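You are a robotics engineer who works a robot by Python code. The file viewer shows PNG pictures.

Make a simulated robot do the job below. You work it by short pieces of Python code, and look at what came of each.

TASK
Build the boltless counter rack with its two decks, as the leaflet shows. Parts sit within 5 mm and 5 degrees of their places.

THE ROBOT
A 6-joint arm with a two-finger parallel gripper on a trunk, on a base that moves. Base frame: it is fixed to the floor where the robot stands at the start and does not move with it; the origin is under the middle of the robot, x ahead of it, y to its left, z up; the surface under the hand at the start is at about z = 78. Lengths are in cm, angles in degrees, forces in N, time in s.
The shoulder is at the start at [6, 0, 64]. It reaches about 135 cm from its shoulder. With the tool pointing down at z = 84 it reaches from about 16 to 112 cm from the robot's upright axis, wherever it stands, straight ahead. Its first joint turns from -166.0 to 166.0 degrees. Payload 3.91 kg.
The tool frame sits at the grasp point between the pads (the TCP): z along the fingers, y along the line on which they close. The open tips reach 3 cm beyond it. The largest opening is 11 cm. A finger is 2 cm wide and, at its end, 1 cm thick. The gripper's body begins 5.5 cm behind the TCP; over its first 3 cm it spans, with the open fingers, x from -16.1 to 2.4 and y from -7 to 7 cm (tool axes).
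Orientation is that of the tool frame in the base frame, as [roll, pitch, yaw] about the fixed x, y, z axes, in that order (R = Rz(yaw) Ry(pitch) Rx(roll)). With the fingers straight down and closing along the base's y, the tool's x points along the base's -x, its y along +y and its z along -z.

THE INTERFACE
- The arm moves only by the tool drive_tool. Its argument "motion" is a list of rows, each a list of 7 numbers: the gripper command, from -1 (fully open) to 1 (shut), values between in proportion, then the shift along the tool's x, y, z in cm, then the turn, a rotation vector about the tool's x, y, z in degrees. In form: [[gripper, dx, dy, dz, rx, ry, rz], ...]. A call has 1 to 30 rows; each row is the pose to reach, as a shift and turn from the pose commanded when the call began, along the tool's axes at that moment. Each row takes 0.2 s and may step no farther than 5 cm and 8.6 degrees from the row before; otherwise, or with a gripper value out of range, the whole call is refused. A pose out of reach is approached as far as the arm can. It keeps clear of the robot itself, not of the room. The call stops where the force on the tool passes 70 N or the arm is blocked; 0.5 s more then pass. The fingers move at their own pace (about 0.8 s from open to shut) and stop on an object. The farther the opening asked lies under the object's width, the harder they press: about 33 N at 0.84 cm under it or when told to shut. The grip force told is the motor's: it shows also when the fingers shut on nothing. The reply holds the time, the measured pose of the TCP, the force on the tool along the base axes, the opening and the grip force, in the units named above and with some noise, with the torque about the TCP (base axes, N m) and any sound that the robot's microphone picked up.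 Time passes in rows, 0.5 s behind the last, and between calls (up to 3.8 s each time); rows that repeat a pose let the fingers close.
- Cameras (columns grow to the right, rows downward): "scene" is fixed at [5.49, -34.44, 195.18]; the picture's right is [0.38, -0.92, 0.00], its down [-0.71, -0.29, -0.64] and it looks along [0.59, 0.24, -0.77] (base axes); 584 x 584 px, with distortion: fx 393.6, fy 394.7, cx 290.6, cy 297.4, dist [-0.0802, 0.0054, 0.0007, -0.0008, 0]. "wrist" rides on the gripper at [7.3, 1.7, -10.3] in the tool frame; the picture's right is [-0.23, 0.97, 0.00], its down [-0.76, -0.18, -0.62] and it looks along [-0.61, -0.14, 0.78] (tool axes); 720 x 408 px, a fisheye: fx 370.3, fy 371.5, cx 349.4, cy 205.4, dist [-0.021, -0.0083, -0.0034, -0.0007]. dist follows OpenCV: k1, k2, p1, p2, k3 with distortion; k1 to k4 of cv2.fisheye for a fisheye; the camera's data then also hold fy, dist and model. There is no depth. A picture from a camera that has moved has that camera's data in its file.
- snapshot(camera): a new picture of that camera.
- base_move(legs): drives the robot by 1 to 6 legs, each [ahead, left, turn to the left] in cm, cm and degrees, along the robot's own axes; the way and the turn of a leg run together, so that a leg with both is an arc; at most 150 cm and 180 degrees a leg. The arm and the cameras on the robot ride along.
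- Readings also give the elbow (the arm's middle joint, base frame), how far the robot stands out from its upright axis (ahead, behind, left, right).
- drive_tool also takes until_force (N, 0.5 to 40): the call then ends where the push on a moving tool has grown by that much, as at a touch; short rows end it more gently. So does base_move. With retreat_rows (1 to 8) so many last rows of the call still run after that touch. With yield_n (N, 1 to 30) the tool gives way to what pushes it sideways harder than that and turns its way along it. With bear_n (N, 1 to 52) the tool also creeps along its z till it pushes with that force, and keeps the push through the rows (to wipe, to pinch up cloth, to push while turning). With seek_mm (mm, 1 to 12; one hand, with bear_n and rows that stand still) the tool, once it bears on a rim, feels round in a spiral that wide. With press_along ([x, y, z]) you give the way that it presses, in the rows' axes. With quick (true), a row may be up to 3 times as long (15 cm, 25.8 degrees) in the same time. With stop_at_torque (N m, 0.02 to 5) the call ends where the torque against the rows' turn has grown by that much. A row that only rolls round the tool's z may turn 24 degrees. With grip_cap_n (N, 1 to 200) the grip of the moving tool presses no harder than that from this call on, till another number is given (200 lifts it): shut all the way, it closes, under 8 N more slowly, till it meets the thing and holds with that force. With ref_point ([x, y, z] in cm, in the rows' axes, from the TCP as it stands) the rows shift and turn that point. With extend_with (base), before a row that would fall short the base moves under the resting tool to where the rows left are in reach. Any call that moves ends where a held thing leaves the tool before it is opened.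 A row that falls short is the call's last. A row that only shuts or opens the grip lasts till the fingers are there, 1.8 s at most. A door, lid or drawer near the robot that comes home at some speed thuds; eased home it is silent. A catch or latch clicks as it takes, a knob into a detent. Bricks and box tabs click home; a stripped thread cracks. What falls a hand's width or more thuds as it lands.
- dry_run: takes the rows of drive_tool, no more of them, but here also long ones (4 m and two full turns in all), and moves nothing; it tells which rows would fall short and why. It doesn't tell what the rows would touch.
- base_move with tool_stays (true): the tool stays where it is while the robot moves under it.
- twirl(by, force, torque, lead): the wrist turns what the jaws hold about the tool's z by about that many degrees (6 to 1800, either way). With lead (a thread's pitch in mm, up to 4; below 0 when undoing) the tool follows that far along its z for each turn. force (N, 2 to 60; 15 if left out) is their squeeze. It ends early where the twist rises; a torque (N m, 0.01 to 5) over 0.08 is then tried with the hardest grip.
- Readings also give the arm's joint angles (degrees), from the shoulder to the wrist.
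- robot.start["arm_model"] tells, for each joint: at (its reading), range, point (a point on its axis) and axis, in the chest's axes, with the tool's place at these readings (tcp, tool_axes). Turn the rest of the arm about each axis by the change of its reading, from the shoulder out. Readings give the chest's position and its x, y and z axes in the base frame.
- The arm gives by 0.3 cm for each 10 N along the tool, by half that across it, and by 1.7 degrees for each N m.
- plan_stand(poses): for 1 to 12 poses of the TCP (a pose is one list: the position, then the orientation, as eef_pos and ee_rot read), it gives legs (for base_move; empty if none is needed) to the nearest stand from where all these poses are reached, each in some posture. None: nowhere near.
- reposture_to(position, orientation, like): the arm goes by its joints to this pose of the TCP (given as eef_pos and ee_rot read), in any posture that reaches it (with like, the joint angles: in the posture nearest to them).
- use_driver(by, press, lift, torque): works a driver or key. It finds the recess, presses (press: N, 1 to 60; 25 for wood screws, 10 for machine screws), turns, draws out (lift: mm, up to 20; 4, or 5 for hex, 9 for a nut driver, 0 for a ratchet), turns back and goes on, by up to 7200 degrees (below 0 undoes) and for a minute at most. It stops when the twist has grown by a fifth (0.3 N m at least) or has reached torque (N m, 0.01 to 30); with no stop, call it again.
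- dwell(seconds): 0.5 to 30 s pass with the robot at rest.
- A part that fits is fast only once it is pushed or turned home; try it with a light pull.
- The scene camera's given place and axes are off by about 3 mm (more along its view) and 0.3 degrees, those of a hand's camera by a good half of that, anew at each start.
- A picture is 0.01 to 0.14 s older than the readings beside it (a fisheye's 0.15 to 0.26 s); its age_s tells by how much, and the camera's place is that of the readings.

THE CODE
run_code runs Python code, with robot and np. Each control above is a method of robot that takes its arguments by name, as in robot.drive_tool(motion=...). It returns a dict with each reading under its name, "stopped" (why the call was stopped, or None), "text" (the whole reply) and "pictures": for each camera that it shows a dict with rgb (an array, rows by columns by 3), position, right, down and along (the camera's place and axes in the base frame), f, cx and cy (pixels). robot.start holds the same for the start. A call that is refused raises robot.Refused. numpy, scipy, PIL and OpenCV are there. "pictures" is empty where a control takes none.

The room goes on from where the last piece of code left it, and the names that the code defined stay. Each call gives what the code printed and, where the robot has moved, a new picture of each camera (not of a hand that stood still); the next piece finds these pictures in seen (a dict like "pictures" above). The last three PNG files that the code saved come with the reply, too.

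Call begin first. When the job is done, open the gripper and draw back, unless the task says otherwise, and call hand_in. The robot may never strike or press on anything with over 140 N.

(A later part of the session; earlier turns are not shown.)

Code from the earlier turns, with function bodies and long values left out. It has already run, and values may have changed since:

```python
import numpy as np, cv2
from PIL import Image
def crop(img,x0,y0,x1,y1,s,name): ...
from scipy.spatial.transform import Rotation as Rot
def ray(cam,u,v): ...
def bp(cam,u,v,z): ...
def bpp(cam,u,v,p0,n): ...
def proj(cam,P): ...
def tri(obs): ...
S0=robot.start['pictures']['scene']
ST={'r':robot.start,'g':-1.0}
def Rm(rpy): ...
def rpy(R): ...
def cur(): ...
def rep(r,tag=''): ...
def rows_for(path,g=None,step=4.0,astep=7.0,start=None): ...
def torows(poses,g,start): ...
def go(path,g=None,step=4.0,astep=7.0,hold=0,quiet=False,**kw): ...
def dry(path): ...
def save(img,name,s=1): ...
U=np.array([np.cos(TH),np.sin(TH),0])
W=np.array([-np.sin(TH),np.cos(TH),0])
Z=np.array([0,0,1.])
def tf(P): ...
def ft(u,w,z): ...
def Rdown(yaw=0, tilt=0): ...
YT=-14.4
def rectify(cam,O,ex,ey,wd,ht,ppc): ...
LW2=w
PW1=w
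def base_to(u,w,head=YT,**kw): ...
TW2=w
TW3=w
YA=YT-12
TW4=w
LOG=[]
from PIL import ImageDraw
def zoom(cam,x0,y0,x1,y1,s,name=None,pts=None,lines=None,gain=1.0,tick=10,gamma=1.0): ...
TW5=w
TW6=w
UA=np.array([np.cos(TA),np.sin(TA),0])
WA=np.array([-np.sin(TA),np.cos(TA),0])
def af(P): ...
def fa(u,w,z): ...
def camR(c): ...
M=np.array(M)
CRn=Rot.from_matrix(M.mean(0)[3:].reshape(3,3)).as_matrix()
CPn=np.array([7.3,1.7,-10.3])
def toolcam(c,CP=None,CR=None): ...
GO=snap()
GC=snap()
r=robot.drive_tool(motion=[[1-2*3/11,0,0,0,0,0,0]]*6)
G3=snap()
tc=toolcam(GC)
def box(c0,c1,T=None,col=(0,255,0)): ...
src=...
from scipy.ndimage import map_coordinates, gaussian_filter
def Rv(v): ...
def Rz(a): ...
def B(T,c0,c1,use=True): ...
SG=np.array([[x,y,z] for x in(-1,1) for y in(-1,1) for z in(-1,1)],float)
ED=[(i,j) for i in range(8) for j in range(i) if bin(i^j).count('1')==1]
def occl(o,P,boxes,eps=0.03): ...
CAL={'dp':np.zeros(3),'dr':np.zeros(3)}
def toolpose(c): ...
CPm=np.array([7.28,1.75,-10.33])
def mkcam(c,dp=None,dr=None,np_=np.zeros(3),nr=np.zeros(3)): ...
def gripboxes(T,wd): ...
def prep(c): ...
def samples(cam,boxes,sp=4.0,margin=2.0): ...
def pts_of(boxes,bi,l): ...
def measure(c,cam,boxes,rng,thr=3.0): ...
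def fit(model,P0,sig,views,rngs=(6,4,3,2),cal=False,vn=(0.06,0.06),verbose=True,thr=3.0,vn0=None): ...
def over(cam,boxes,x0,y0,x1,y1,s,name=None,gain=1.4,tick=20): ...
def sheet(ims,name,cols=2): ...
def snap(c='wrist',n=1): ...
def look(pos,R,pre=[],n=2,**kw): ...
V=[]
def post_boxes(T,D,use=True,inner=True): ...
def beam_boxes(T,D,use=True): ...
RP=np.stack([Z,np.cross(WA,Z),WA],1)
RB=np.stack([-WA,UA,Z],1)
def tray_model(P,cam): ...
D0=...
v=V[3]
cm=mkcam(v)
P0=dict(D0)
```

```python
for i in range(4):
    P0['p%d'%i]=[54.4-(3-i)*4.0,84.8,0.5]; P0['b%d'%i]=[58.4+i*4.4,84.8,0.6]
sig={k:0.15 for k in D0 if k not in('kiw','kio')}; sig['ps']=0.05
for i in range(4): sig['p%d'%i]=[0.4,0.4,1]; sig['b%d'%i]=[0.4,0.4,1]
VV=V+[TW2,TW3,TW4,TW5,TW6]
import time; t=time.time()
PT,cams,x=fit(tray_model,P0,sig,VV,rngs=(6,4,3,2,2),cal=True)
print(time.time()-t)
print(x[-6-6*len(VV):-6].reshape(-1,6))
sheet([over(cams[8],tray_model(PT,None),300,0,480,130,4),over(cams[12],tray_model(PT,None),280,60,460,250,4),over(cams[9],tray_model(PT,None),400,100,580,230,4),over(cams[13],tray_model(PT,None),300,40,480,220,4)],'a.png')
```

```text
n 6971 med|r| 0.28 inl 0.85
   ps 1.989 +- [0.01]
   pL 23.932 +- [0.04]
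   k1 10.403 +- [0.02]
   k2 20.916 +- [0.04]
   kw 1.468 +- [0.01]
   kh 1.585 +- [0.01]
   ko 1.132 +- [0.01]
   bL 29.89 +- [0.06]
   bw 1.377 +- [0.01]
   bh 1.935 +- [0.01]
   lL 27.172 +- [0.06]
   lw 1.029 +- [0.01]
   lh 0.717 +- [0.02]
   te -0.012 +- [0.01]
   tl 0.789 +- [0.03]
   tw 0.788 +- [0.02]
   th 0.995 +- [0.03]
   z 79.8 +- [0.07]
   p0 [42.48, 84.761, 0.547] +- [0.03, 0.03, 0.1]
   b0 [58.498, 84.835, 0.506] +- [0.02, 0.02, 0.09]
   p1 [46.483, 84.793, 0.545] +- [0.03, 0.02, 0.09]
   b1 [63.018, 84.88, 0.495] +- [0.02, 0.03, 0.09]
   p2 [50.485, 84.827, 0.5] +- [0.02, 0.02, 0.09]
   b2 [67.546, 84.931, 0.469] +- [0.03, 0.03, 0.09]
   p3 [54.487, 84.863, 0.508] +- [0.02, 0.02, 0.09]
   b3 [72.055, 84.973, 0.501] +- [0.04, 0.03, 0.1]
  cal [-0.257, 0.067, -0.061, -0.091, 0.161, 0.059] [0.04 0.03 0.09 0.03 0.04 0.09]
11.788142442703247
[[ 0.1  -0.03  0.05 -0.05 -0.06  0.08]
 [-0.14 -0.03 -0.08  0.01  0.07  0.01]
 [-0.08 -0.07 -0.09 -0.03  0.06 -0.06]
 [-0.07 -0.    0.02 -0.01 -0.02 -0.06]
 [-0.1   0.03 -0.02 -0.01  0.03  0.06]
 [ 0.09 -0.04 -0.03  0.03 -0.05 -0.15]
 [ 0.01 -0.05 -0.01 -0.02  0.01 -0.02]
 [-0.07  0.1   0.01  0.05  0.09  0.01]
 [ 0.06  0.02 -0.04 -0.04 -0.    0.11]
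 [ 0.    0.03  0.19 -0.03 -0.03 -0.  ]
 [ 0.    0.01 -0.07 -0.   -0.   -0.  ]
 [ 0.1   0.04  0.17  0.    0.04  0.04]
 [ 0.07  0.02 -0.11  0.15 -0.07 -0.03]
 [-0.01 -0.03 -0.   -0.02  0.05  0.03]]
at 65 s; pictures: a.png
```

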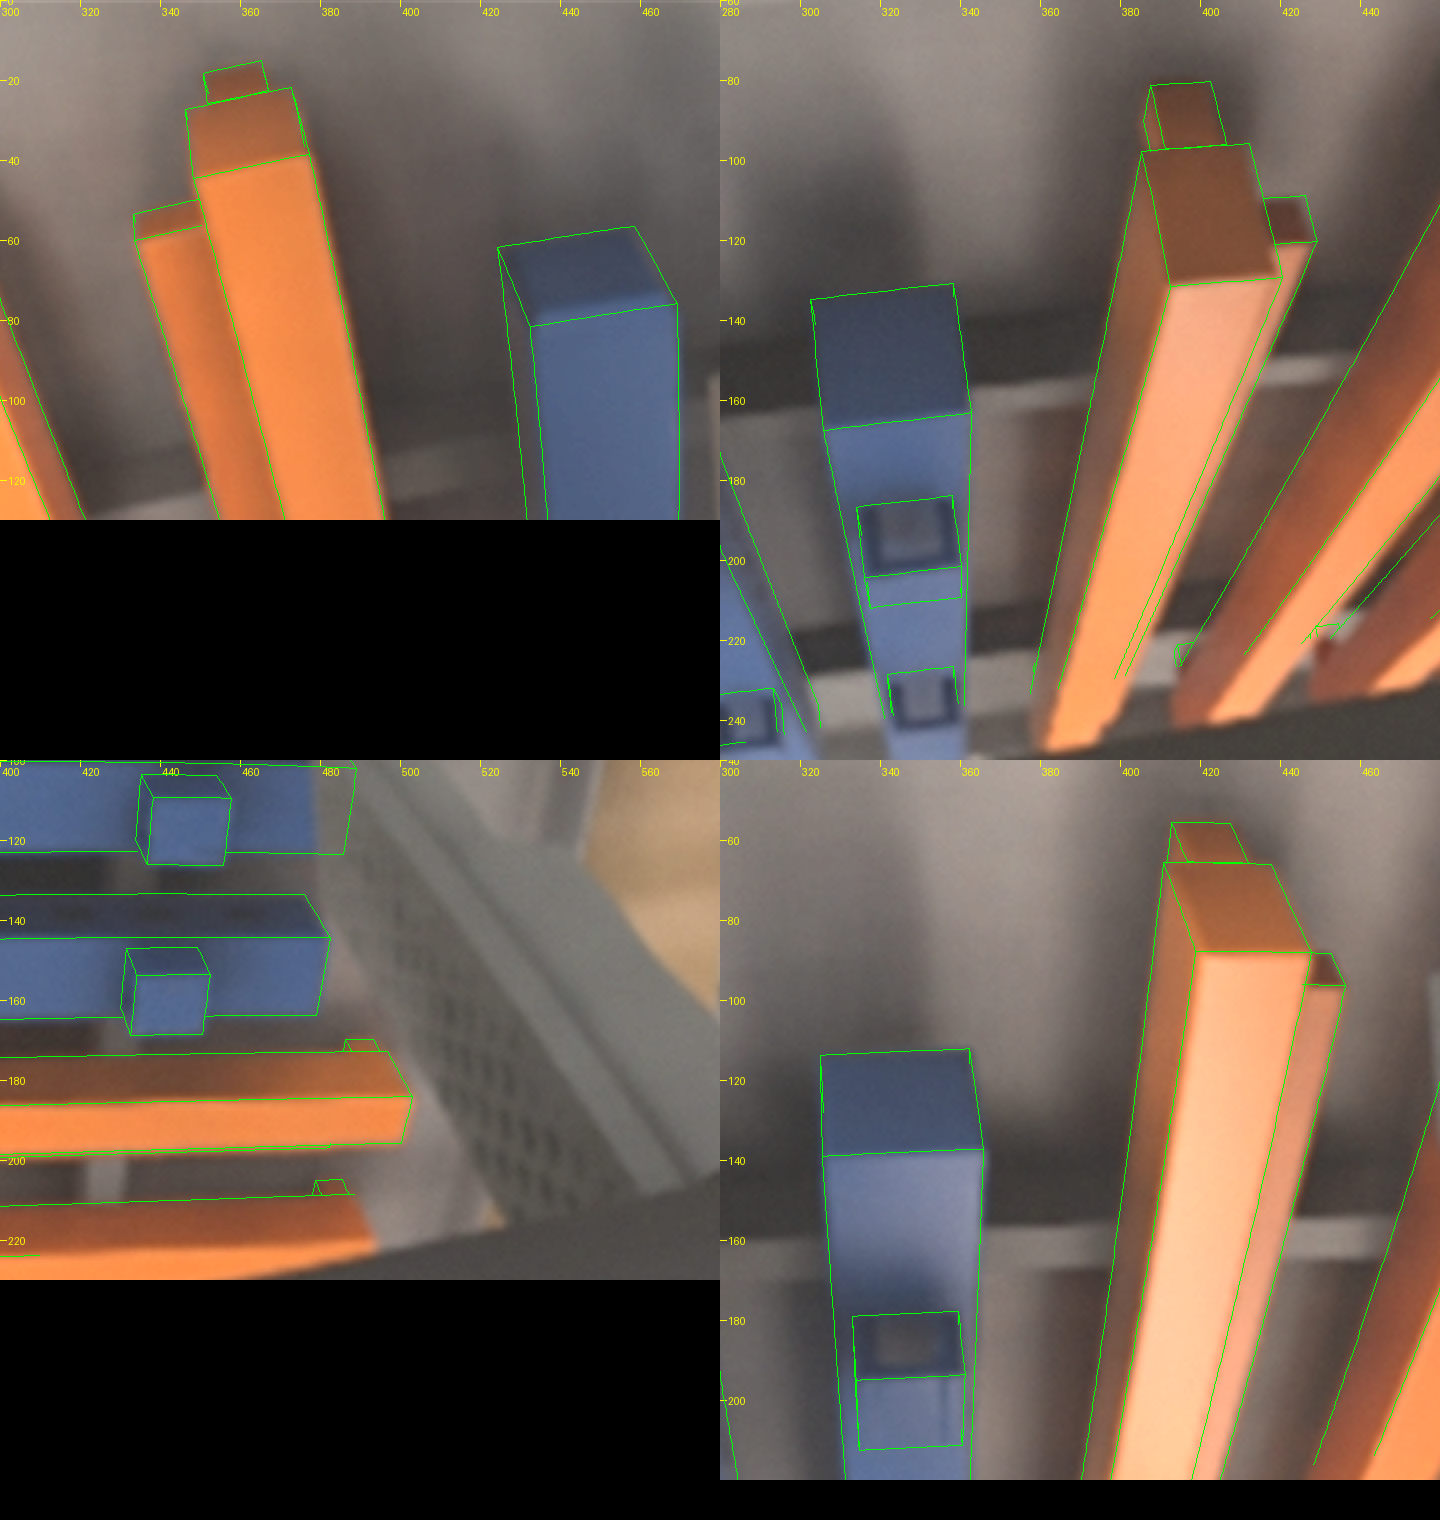

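```python
CAL['dp']=x[-6:-3].copy(); CAL['dr']=x[-3:].copy()
D=dict(ps=2.0,pL=24.0,k1=10.44,k2=20.98,kw=1.48,kiw=0.98,kh=1.6,ko=1.14,kio=0.89,bL=29.97,bw=1.39,bh=1.96,lL=27.25,lw=1.03,lh=0.73,te=0.0,tl=0.8,tw=0.8,th=1.0)
VD=[]
VD.append(look(fa(66,84,105),Rdown(YA,8),pre=[(fa(60,76,104),Rdown(YA+90,0))]))
VD.append(look(fa(68,76,103),Rdown(YA+35,0)))
VD.append(look(fa(68,93,103),Rdown(YA-45,0)))
VD.append(look(fa(74,101,102),Rdown(YA-90,0)))
rep(ST['r'])
sheet([Image.fromarray(v['rgb']) for v in VD],'a.png',2)
```

```text
pos [111.19, 57.54, 101.87] rot [-179.5, 0.2, 63.8] F [0.6, 0.2, 0.1] M [0.0, 0.0, 0.02] w 11.03 gf 0.0 stop None
     ['mean force: [0.06, -0.1, 0.25]', "joints allow a turn about the tool's z of: [50.0, -290.0]"]
at 77 s; pictures: scene, wrist, a.png
```

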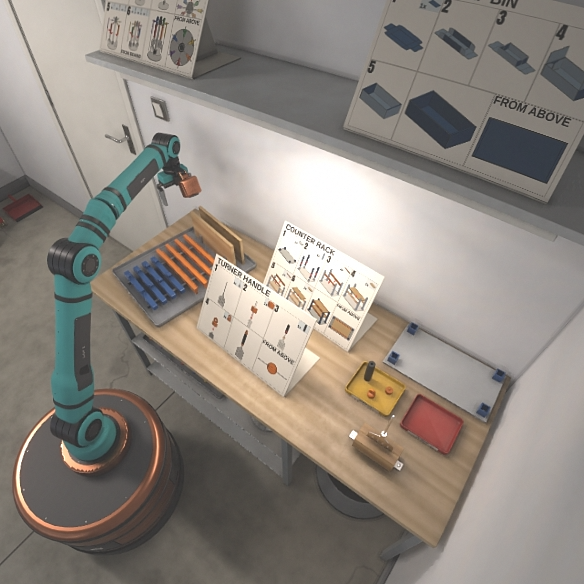

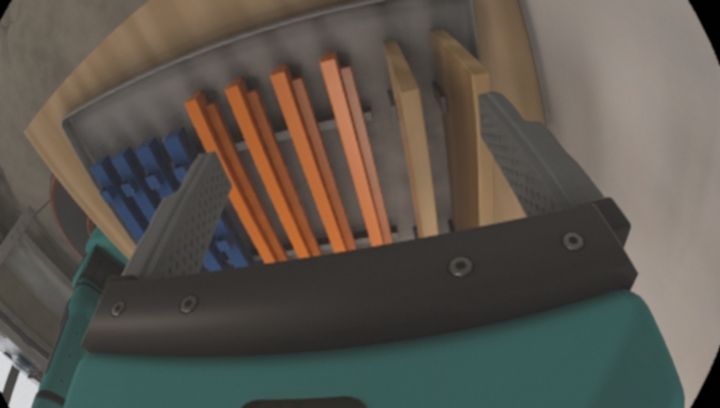

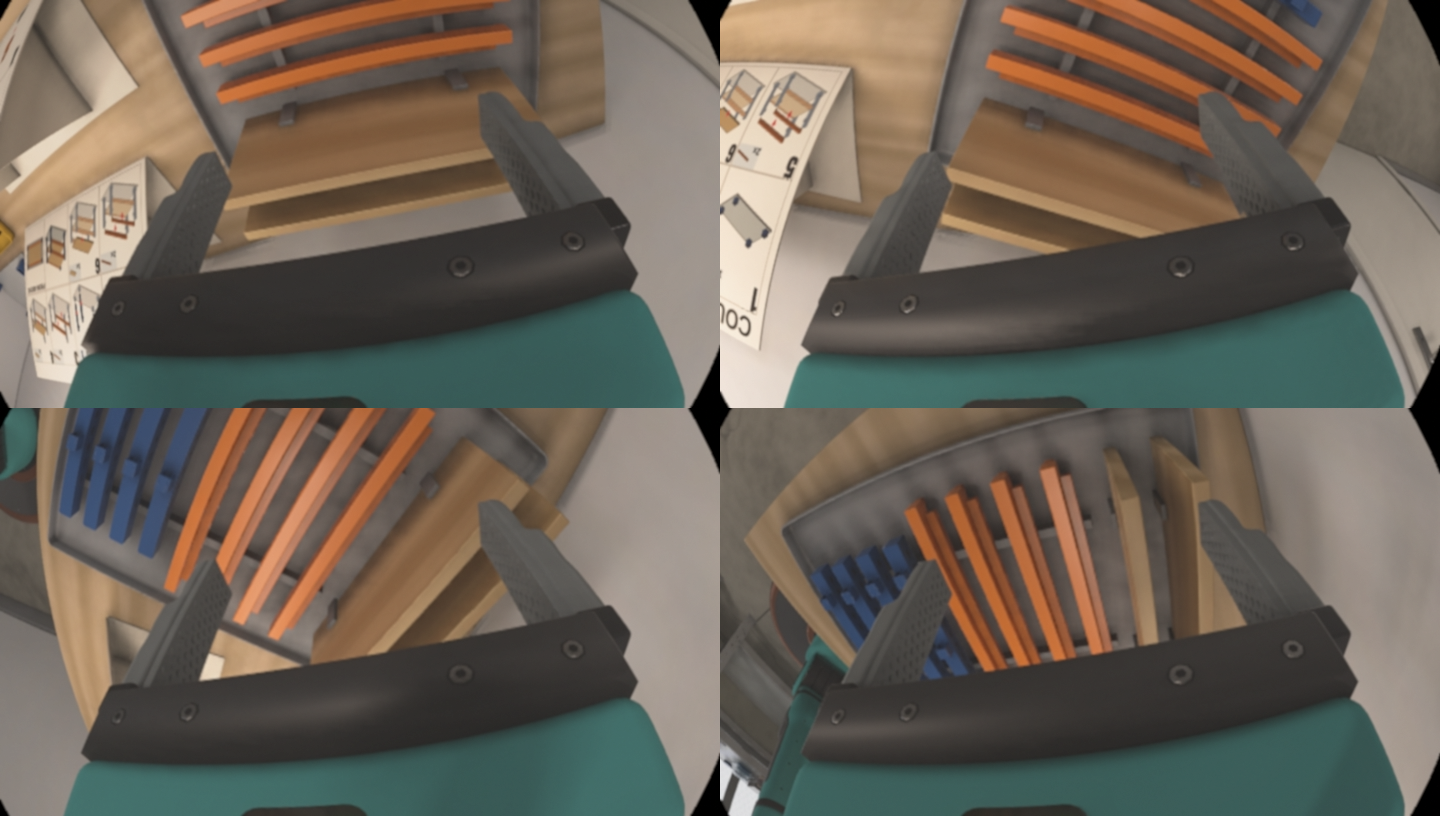

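```python
c=[mkcam(v) for v in VD]
print(af(tri([(c[0],502,68),(c[2],472,31),(c[3],386,44)])[0]),af(tri([(c[0],245,121),(c[1],264,98)])[0]),af(tri([(c[2],520,69),(c[3],400,92)])[0]),af(tri([(c[2],559,106),(c[3],475,77)])[0]),af(tri([(c[0],228,199),(c[1],228,168)])[0]))
def deck_boxes(T,D,use=True): return [B(T,(-D['dL']/2,-D['dW']/2,-D['dt']/2),(D['dL']/2,D['dW']/2,D['dt']/2),use)]
RD=np.stack([WA,Z,np.cross(WA,Z)],1)
def deck_model(P,cam):
    out=[]
    for i in range(2):
        u,w,a,t=P['d%d'%i]; R=Rz(a)@Rv(WA*t)@RD; out+=deck_boxes((fa(u,w,P['dz'])+R[:,1]*P['dW']/2,R),P)
    for i in range(4):
        u,w,a=PT['b%d'%i]; out+=beam_boxes((fa(u,w,PT['z']),Rz(a)@RB),D)
    return out
deck_model.percam=False
P0=dict(dL=29.4,dW=13.3,dt=1.0,dz=78.3,d0=[77.5,85,0.5,0],d1=[82,85,0.5,0])
sheet([over(mkcam(v),deck_model(P0,None),60,0,660,280,1.2) for v in VD],'a.png')
```

```text
[77.15 99.9  79.21] [76.97 70.47 78.89] [76.89 99.94 92.07] [81.58 99.98 91.65] [78.57 70.15 89.86]
at 77 s; pictures: a.png
```

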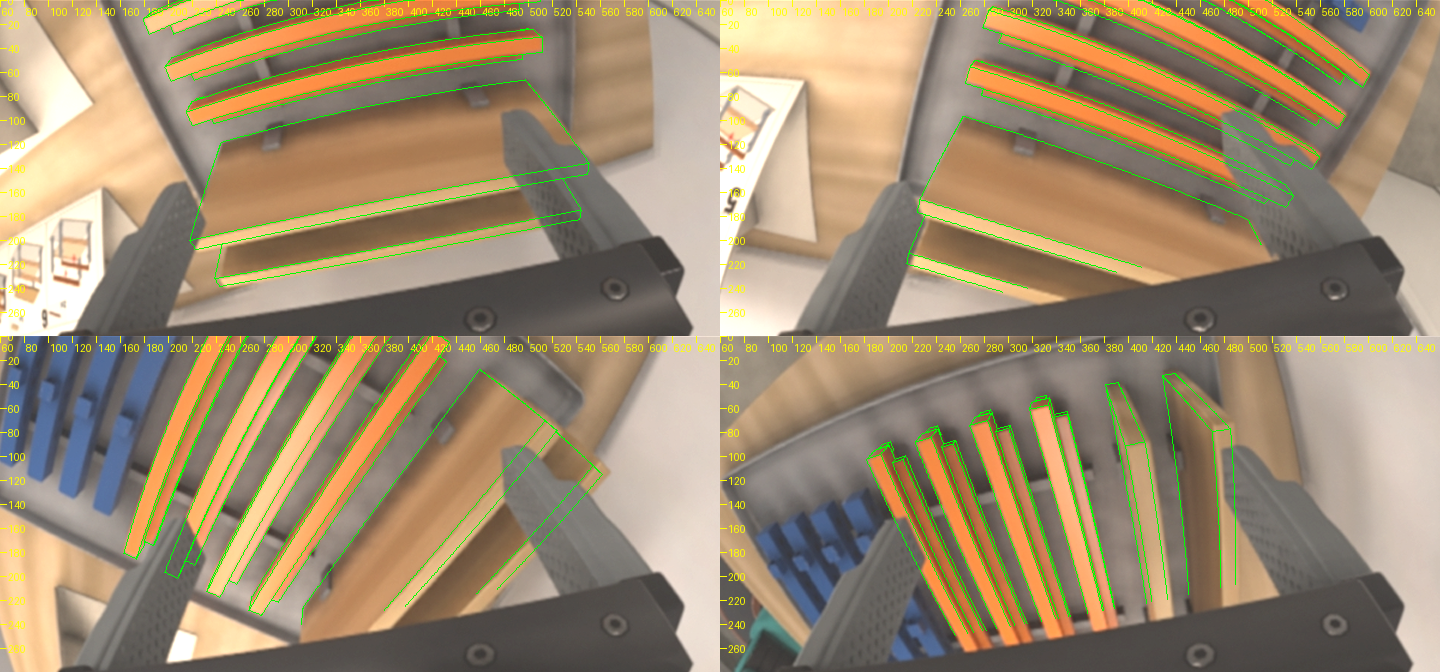

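```python
P0=dict(dL=29.5,dW=13.2,dt=1.1,dz=78.6,d0=[77.6,85.1,0.5,0],d1=[82.3,85.1,0.5,0])
PD,cams,x=fit(deck_model,P0,dict(dL=.5,dW=.5,dt=.3,dz=.4,d0=[.4,.4,1,1],d1=[.4,.4,1,1]),VD+[V[8],V[7],TW4,GO],rngs=(5,3,2,2),vn=(0.1,0.08))
sheet([over(cm,deck_model(PD,None),180,0,600,260,1.7) for cm in cams[:4]],'a.png')
HOME=lambda: go([(cur()[0]*[1,1,0]+[0,0,118],None)],quiet=True)
go([(fa(66,95,112),Rdown(YA-90,0)),(ft(62,60,124),Rdown(YT,0))])
base_to(11,-12)
VP=[]
VP.append(look(ft(84,-32,112),Rdown(YT,0),pre=[(ft(80,-30,124),Rdown(YT,0))]))
save(cv2.rotate(VP[0]['rgb'],cv2.ROTATE_180),'b.png',2)
```

```text
n 2972 med|r| 0.24 inl 0.88
   dL 29.41 +- [0.02]
   dW 13.416 +- [0.03]
   dt 1.204 +- [0.01]
   dz 78.421 +- [0.03]
   d0 [77.665, 85.116, 0.469, -0.085] +- [0.02, 0.01, 0.05, 0.1]
   d1 [82.153, 85.486, 0.463, -0.217] +- [0.03, 0.02, 0.09, 0.16]
 pos [74.62, 42.63, 124.09] rot [-180.0, 0.3, 165.4] F [0.1, 0.4, 0.3] M [0.0, 0.02, 0.02] w 11.03 gf 0.1 stop None
     ["joints allow a turn about the tool's z of: [150.0, -150.0]"]
base pos [62.36, -27.95, 124.12] rot [-180.0, 0.3, 165.9] F [-0.2, 0.5, 0.6] M [-0.02, -0.02, 0.0] w 11.03 gf 0.1 stop None
  base at [ 10.81 -12.77   0.  ] -14.0 tcp [ 67.35 -11.56 124.12]
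at 89 s; pictures: scene, wrist, a.png, b.png
```

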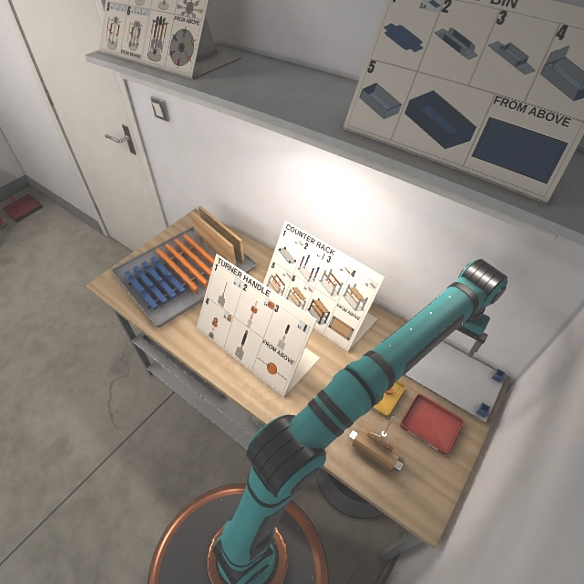

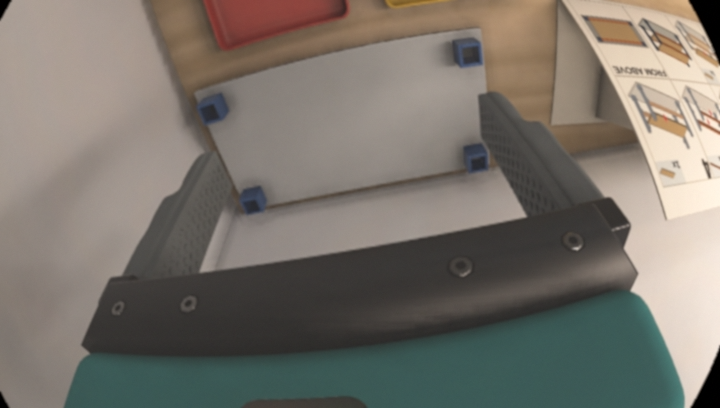

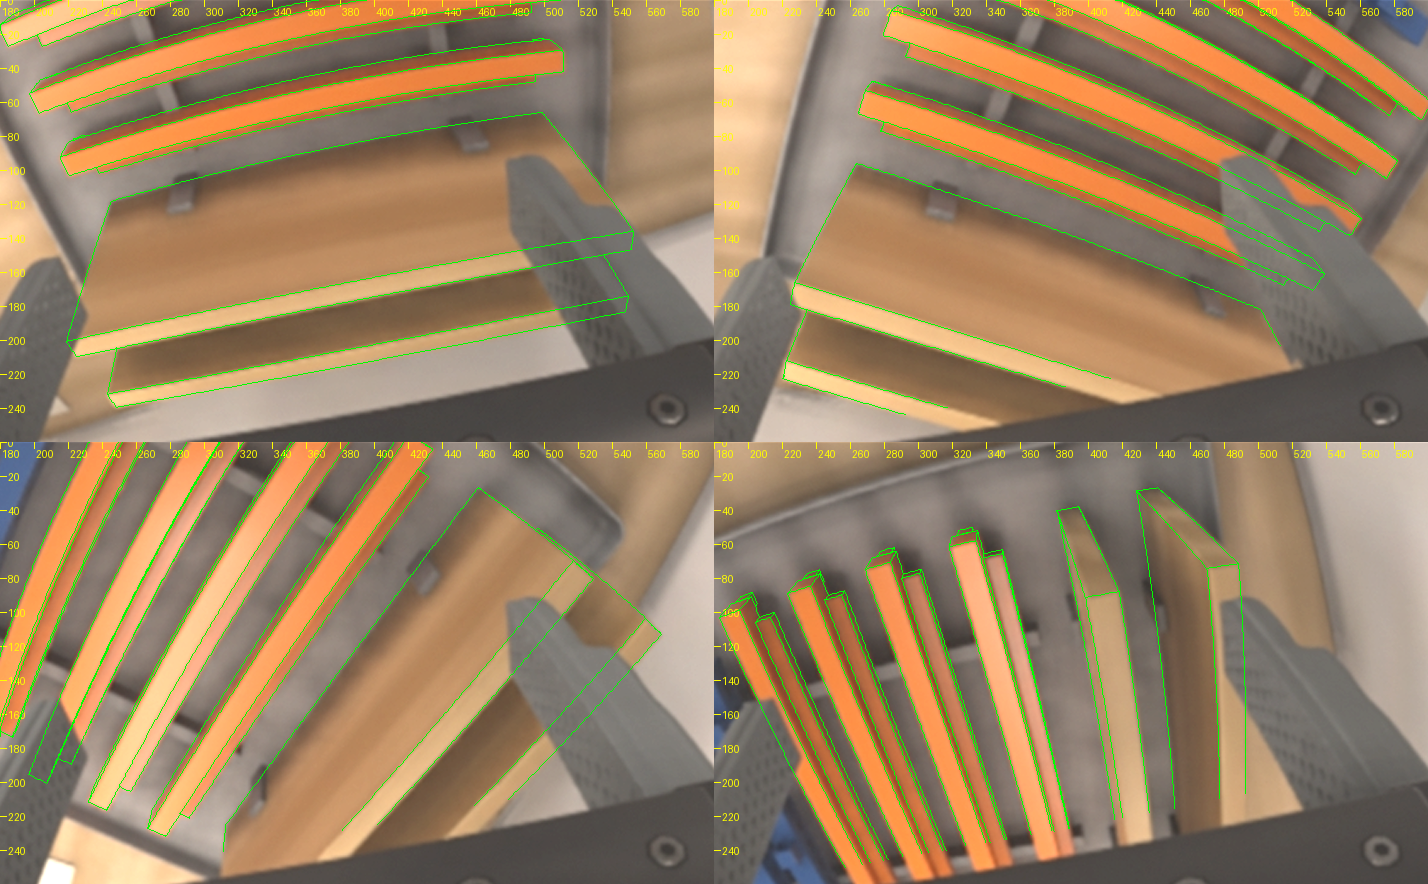

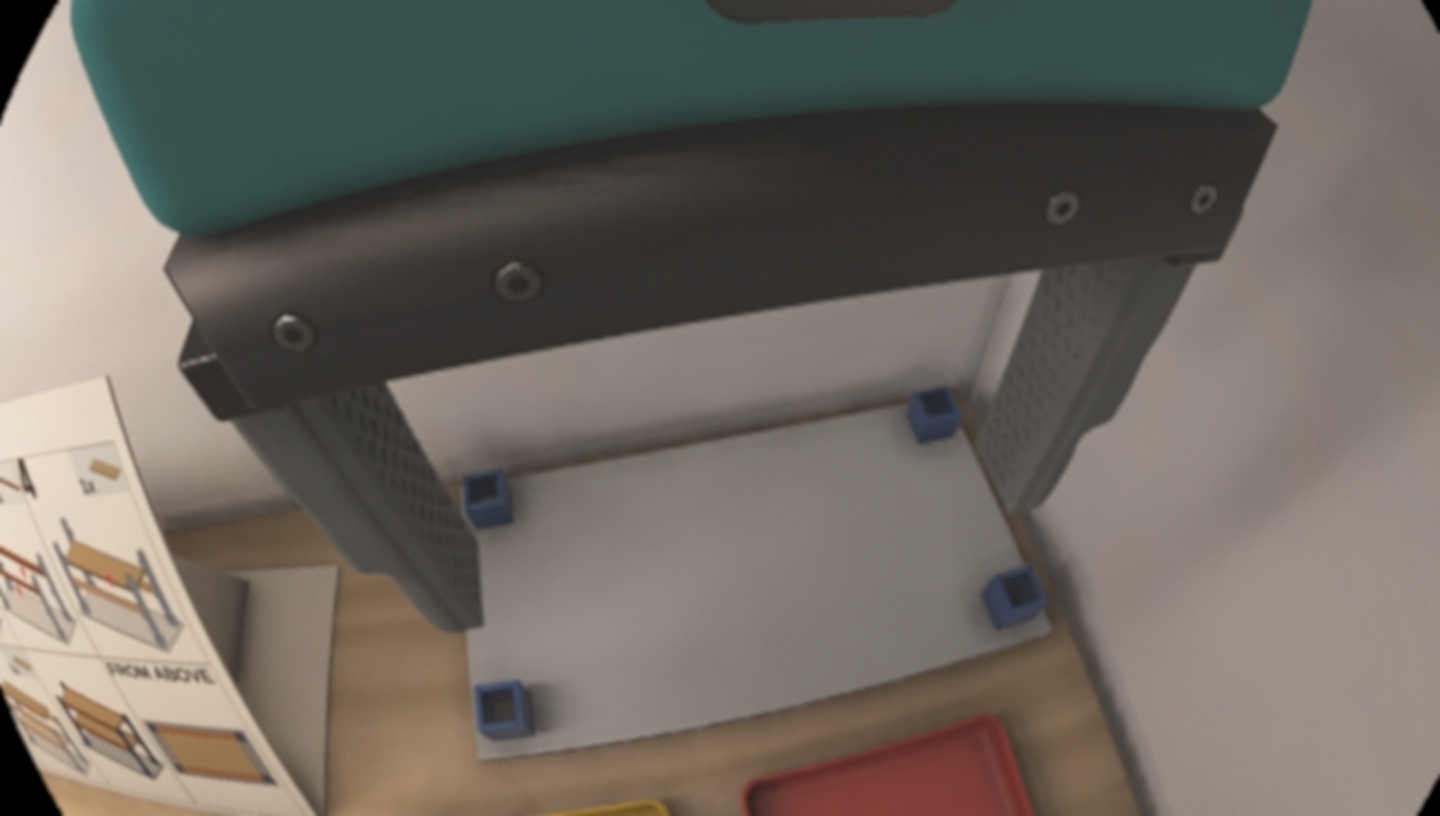

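```python
VP.append(look(ft(88,-22,96),Rdown(YT,0)))
VP.append(look(ft(88,-44,96),Rdown(YT,0)))
VP.append(look(ft(91,-38,97),Rdown(YT-45,10)))
VP.append(look(ft(98,-37,95),Rdown(YT-90,5)))
VP.append(look(ft(98,-29,95),Rdown(YT+90,0),pre=[(ft(88,-34,98),Rdown(YT-45,0)),(ft(88,-34,98),Rdown(YT+45,0))]))
rep(ST['r'])
sheet([Image.fromarray(v['rgb']) for v in VP],'a.png',2)
```

```text
pos [87.57, -52.37, 94.98] rot [-179.9, -0.2, -104.6] F [0.4, 0.3, -0.6] M [0.02, 0.05, 0.02] w 11.03 gf 0.1 stop None
     ['mean force: [0.67, -0.14, 0.09]', "joints allow a turn about the tool's z of: [270.0, -70.0]"]
at 104 s; pictures: scene, wrist, a.png
```

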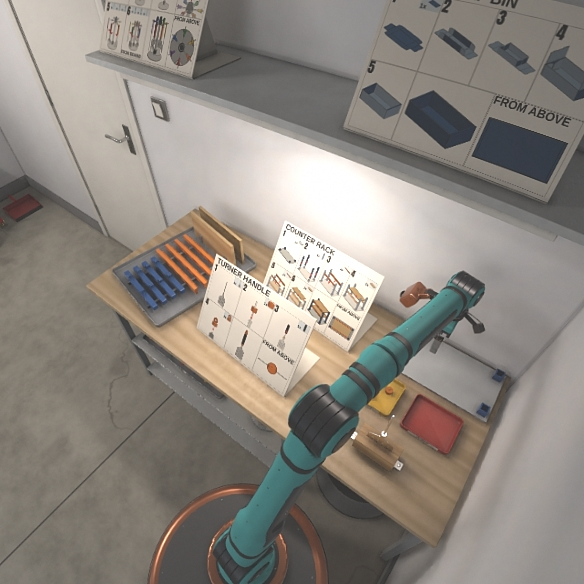

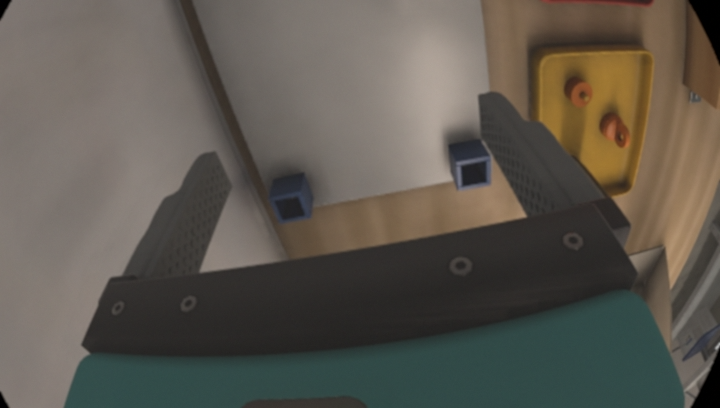

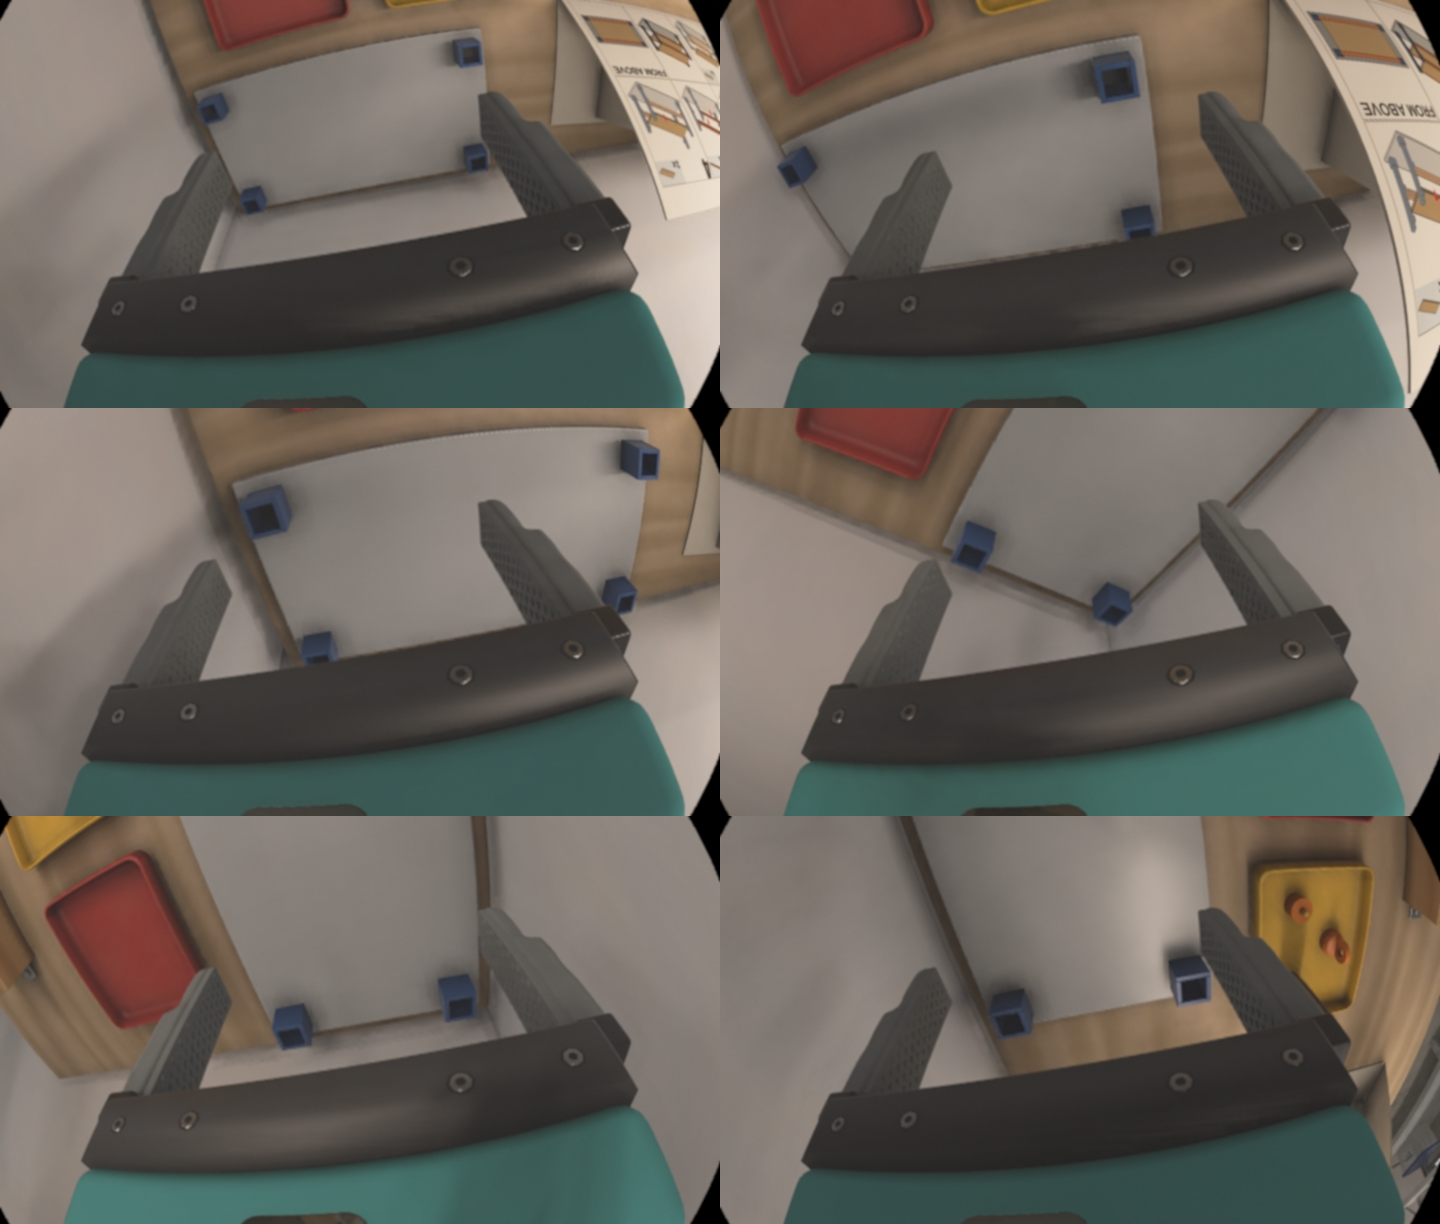

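```python
RT=np.stack([U,W,Z],1)
def plate_T(P):
    u,w,z,a=P['pl']; return ft(u,w,z),Rz(a)@RT
def plate_boxes(T,P,use=True):
    out=[B(T,(-P['qW']/2,-P['qL']/2,-P['qt']),(P['qW']/2,P['qL']/2,0),use)]
    o=P['so']/2;i=P['si']/2;h=P['sh']
    for sx in(-1,1):
        for sy in(-1,1):
            Ts=(T[0]+T[1]@[sx*P['sU']/2,sy*P['sW']/2,0],T[1])
            out+=[B(Ts,(-o,-o,0),(-i,o,h),use),B(Ts,(i,-o,0),(o,o,h),use),B(Ts,(-o,-o,0),(o,-i,h),use),B(Ts,(-o,i,0),(o,o,h),use)]
    return out
def plate_model(P,cam): return plate_boxes(plate_T(P),P)
plate_model.percam=False
Q0=dict(pl=[97.6,-34.5,78.7,0],qW=20,qL=37,qt=0.7,so=2.9,si=2.15,sh=3.0,sU=15,sW=32.1)
Q,cams,x=fit(plate_model,Q0,dict(pl=[.5,.5,.3,1],qW=.5,qL=.5,qt=.3,so=.2,si=.1,sh=.4,sU=.3,sW=.3),VP+[PW1],rngs=(7,5,3,2,2),vn=(0.08,0.07),thr=2)
def around(cam,P,boxes,hw=45,s=5,gain=1.8):
    q=proj(cam,P)[0]; x0=int(q[0]-hw);y0=int(q[1]-hw); return over(cam,boxes,x0,y0,x0+2*hw,y0+2*hw,s,gain=gain)
def sock(Q,sx,sy,z=0):
    T=plate_T(Q); return T[0]+T[1]@[sx*Q['sU']/2,sy*Q['sW']/2,z]
bx=plate_model(Q,None)
sheet([around(cams[i],sock(Q,sx,sy,2),bx,40,6) for i,sx,sy in [(1,-1,1),(2,-1,-1),(3,1,-1),(4,1,-1),(5,1,1),(5,-1,1)]],'a.png',3)
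for sx in(-1,1):
    for sy in(-1,1): print(sx,sy,tf(sock(Q,sx,sy)))
sheet([zoom(VP[0],190,180,290,280,6,gain=1.3),zoom(VP[3],340,170,440,270,6,gain=1.3),zoom(VP[4],440,160,540,260,6,gain=1.3),zoom(VP[2],250,180,350,280,6,gain=1.3)],'b.png')
```

```text
n 1888 med|r| 0.21 inl 0.86
   pl [97.632, -34.902, 78.999, -0.333] +- [0.04, 0.03, 0.08, 0.04]
   qW 20.056 +- [0.05]
   qL 37.163 +- [0.09]
   qt 0.002 +- [0.02]
   so 2.833 +- [0.01]
   si 2.066 +- [0.01]
   sh 2.884 +- [0.02]
   sU 15.082 +- [0.04]
   sW 32.15 +- [0.07]
-1 -1 [ 90.   -50.93  79.  ]
-1 1 [ 90.18 -18.78  79.  ]
1 -1 [105.08 -51.02  79.  ]
1 1 [105.27 -18.87  79.  ]
at 104 s; pictures: a.png, b.png
```

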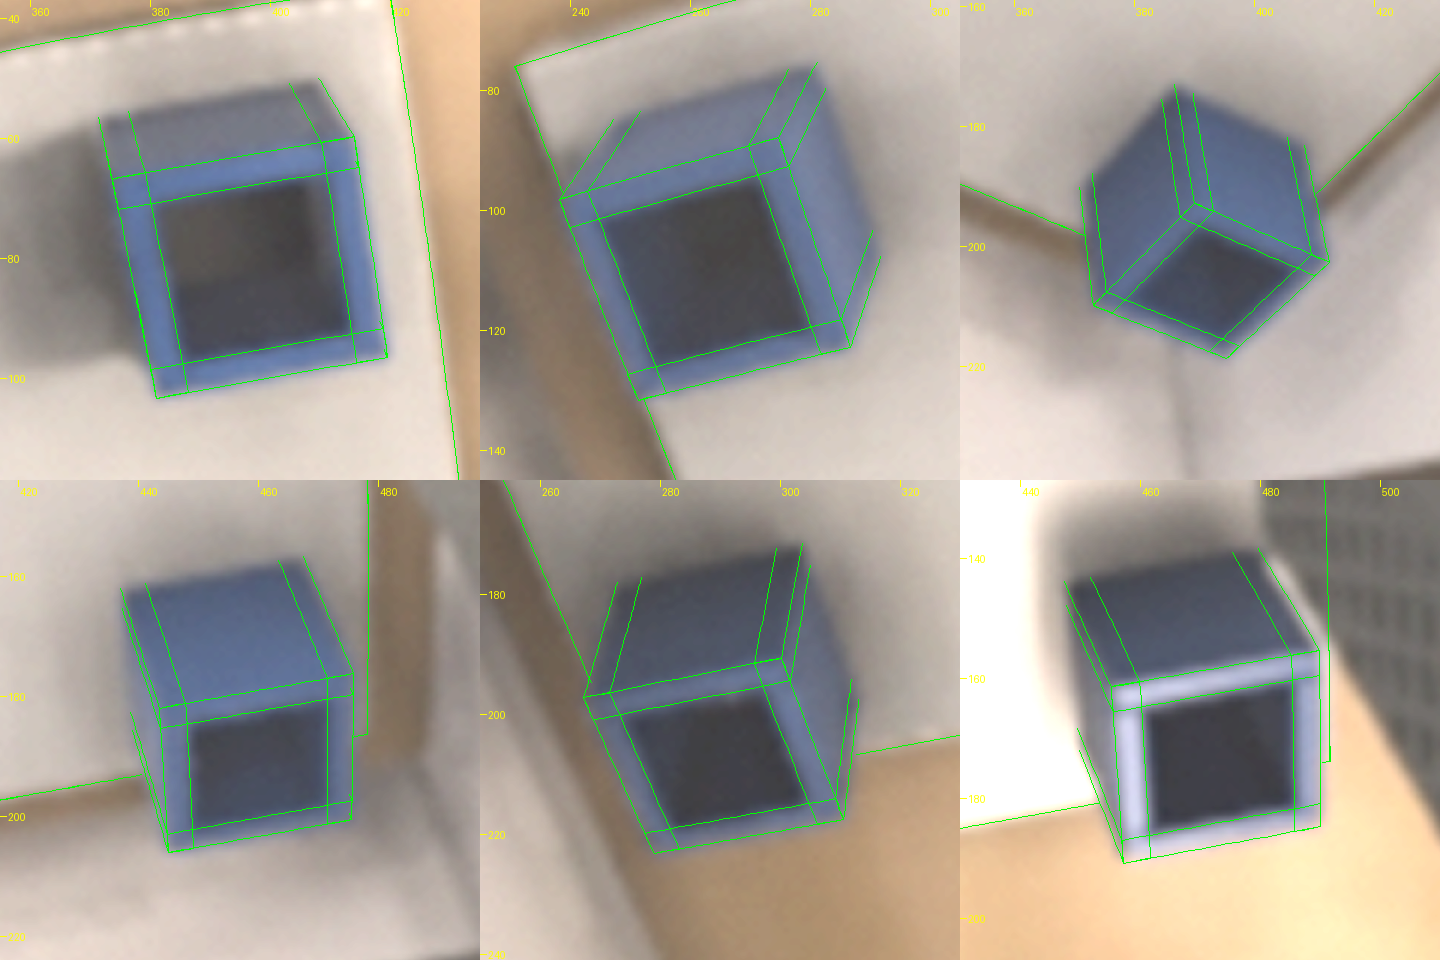

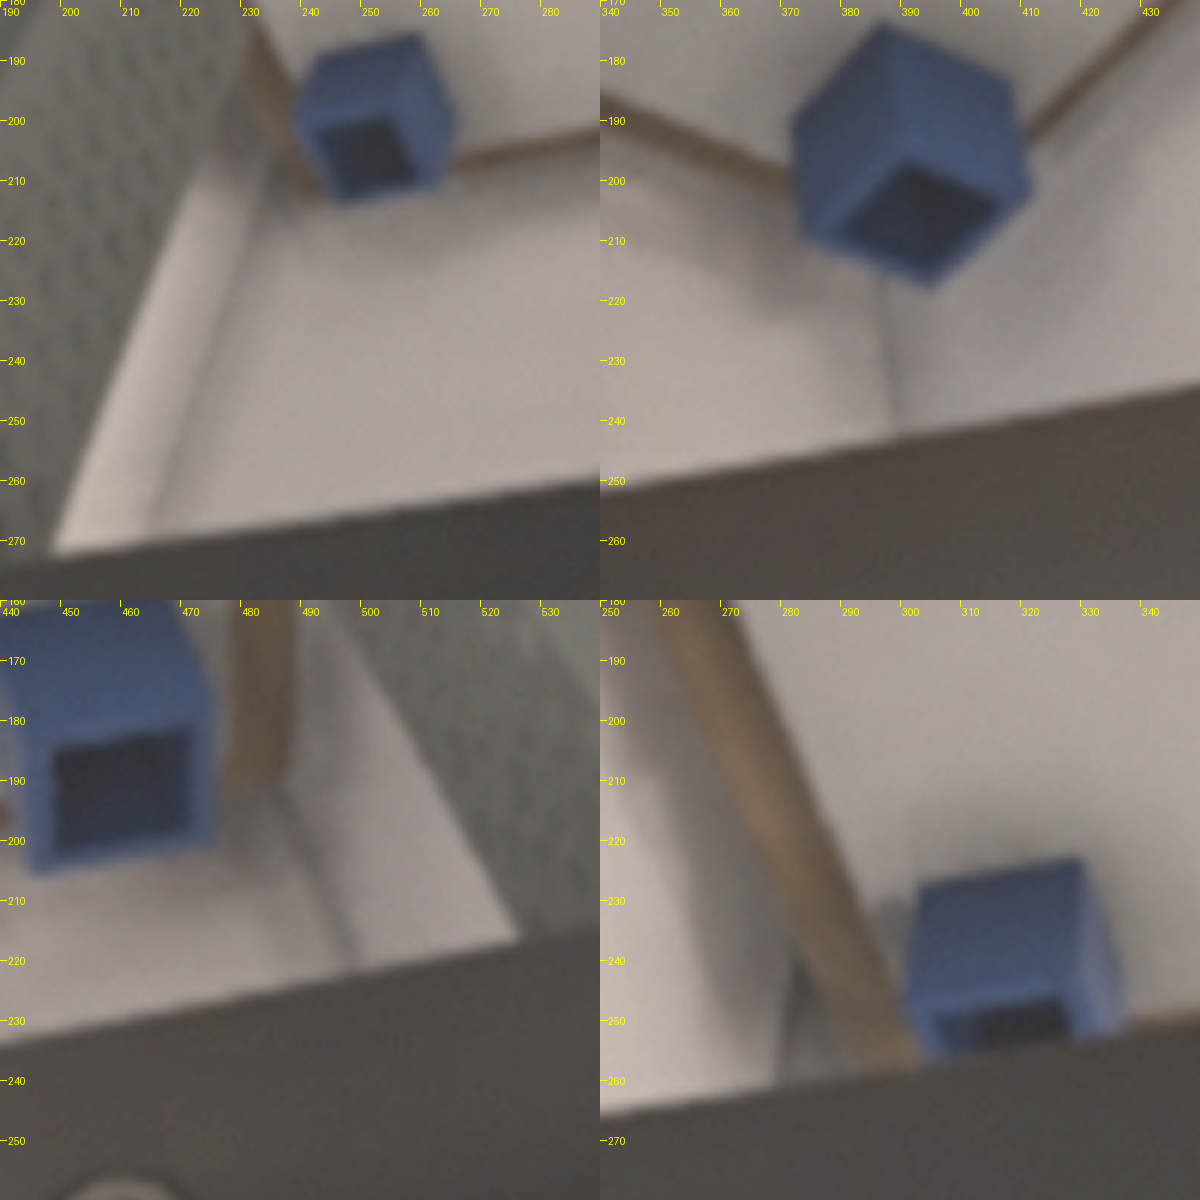

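```python
obs=[(cams[0],232,215),(cams[0],215,266),(cams[3],386.5,225),(cams[3],389.5,241),(cams[4],488,194),(cams[4],498,219),(cams[2],282.5,242),(cams[2],279,259),(S0,507.5,390.6),(S0,583,307)]
A=[];b=[]
for c_,u,v in obs:
    o,d=ray(c_,u,v); n=np.array([-d[1],d[0]]); n/=np.linalg.norm(n); wt=1 if c_['model']=='fisheye' else 0.3; A.append(n*wt); b.append(n@o[:2]*wt)
A=np.array(A);b=np.array(b); s=np.linalg.lstsq(A,b,rcond=None)[0]; print(tf([*s,0]),A@s-b)
# tray edges, stand, things in front
for n,cm,uv,z in [('red BR',cams[2],(300,3),80),('red BL',cams[1],(211,30),80),('red BR',cams[1],(75,97),80),('red BR',cams[0],(222,49),80),('red BL',cams[0],(348,15),80),('yel BR',cams[5],(535,50),80),('yel BL',cams[5],(545,190),80),('stand',cams[0],(552,124),78.2),('stand',cams[0],(560,2),78.2),('table back',cams[5],(215,85),78),('table right',cams[2],(208,100),78),('table right',cams[2],(175,3),78)]:
    print(n,tf(bp(cm,*uv,z)))
print('handle top',tf(tri([(S0,371.5,364),(LW2,41,61)])[0]),tri([(S0,371.5,364),(LW2,41,61)])[1])
print('turner tip foot',tf(bp(S0,380,450,82)))
for z in (100,104,108): print(tf(bp(S0,393.5,416,z)))
```

```text
[109.48 -57.41   0.  ] [ 0.1  -0.02 -0.02 -0.11  0.    0.02  0.01  0.05 -0.08 -0.05]
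red BR [ 83.47 -46.44  80.  ]
red BL [ 83.25 -31.15  80.  ]
red BR [ 83.47 -46.81  80.  ]
red BR [ 83.15 -46.99  80.  ]
red BL [ 83.4 -31.6  80. ]
yel BR [ 83.92 -27.59  80.  ]
yel BL [ 82.51 -14.04  80.  ]
stand [103.23  -5.73  78.2 ]
stand [85.17 -4.19 78.2 ]
table back [108.8  -29.45  78.  ]
table right [ 89.1  -56.59  78.  ]
table right [ 80.16 -56.18  78.  ]
handle top [ 78.57 -15.07  88.38] [array([-0.1,  0.1]), array([-0.1,  0.3])]
turner tip foot [ 59.22 -30.13  82.  ]
[ 61.65 -28.99 100.  ]
[ 59.64 -29.12 104.  ]
[ 57.63 -29.25 108.  ]
at 104 s; pictures: none, as the robot has not moved
```

```python
def G(wd): return float(np.clip(1-2*wd/11,-1,1))
def rel(dp=(0,0,0),rv=(0,0,0),pivot=None,n=None,g=None,hold=2,step=1.0,astep=3.0,quiet=False,tag='',**kw):
    if g is not None: ST['g']=g
    p0,R0=cur(); dp=np.array(dp,float); rv=np.array(rv,float); pv=p0 if pivot is None else np.array(pivot,float)
    if n is None:
        pe=pv+dp+Rv(rv)@(p0-pv)
        n=int(min(30-hold,max(1,np.ceil(np.linalg.norm(pe-p0)/step),np.ceil(np.linalg.norm(rv)/astep))))
    poses=[(pv+dp*t+Rv(rv*t)@(p0-pv),Rv(rv*t)@R0) for t in np.arange(1,n+1)/n]; poses+=[poses[-1]]*hold
    r=robot.drive_tool(motion=torows(poses,ST['g'],(p0,R0)),**kw); ST['r']=r
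    if not quiet or r['stopped']: rp(r,tag)
    return r
def rp(r,tag=''):
    F=np.array(r.get('mean force',r['ft_force']))
    extra=[l for l in r['text'].split('\n') if not l.startswith(('clock','eef_pos','ee_rot','ft_force','moment','gripper_width','grip_force','joint angles','elbow','robot x','stands out','chest','mean force','joints allow'))]
    print(tag,'uwz',tf(r['eef_pos']),'rot',r['ee_rot'],'F',tf(F),'M',tf(r['moment']),'w',r['gripper_width'],'gf',r['grip_force'],r['stopped'] or '',extra or '')
rep=rp
def grip(g,n=5,**kw):
    ST['g']=g; r=robot.drive_tool(motion=[[g,0,0,0,0,0,0]]*n,**kw); ST['r']=r; rp(r,'grip'); return r
YP=YT+Q['pl'][3]
s=sock(Q,-1,1)
go([(ft(88,-30,99),Rdown(YT+45,0)),(ft(88,-30,99),Rdown(YT-45,0)),(s+[0,0,14],Rdown(YP-90,0))],g=G(4.6))
go([(s+[0,0,8],Rdown(YP-90,0))],hold=3)
w=snap(n=2)
Q1,cm,x=fit(plate_model,Q,dict(pl=[.3,.3,.2,.3]),[w],rngs=(4,2,2),vn=(0.001,0.001),thr=2)
T=cm[0]['T']; print('socket in tool',T[1].T@(sock(Q1,-1,1)-T[0]))
over(cm[0],plate_model(Q1,None),200,0,500,260,4,'a.png')
```

```text
uwz [ 90.26 -18.97  93.1 ] rot [-179.9, -0.1, 75.3] F [ 0.2  -0.36 -0.8 ] M [0.03 0.05 0.01] w 4.62 gf 0.1  
 uwz [ 90.17 -18.83  86.91] rot [-179.8, -0.2, 75.4] F [ 0.53  0.22 -0.67] M [ 0.03  0.02 -0.01] w 4.62 gf 0.0  
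n 370 med|r| 0.2 inl 0.89
   pl [97.685, -34.959, 78.986, -0.361] +- [0.01, 0.01, 0.01, 0.04]
socket in tool [-0.15  0.12  7.91]
at 111 s; pictures: scene, wrist, a.png
```

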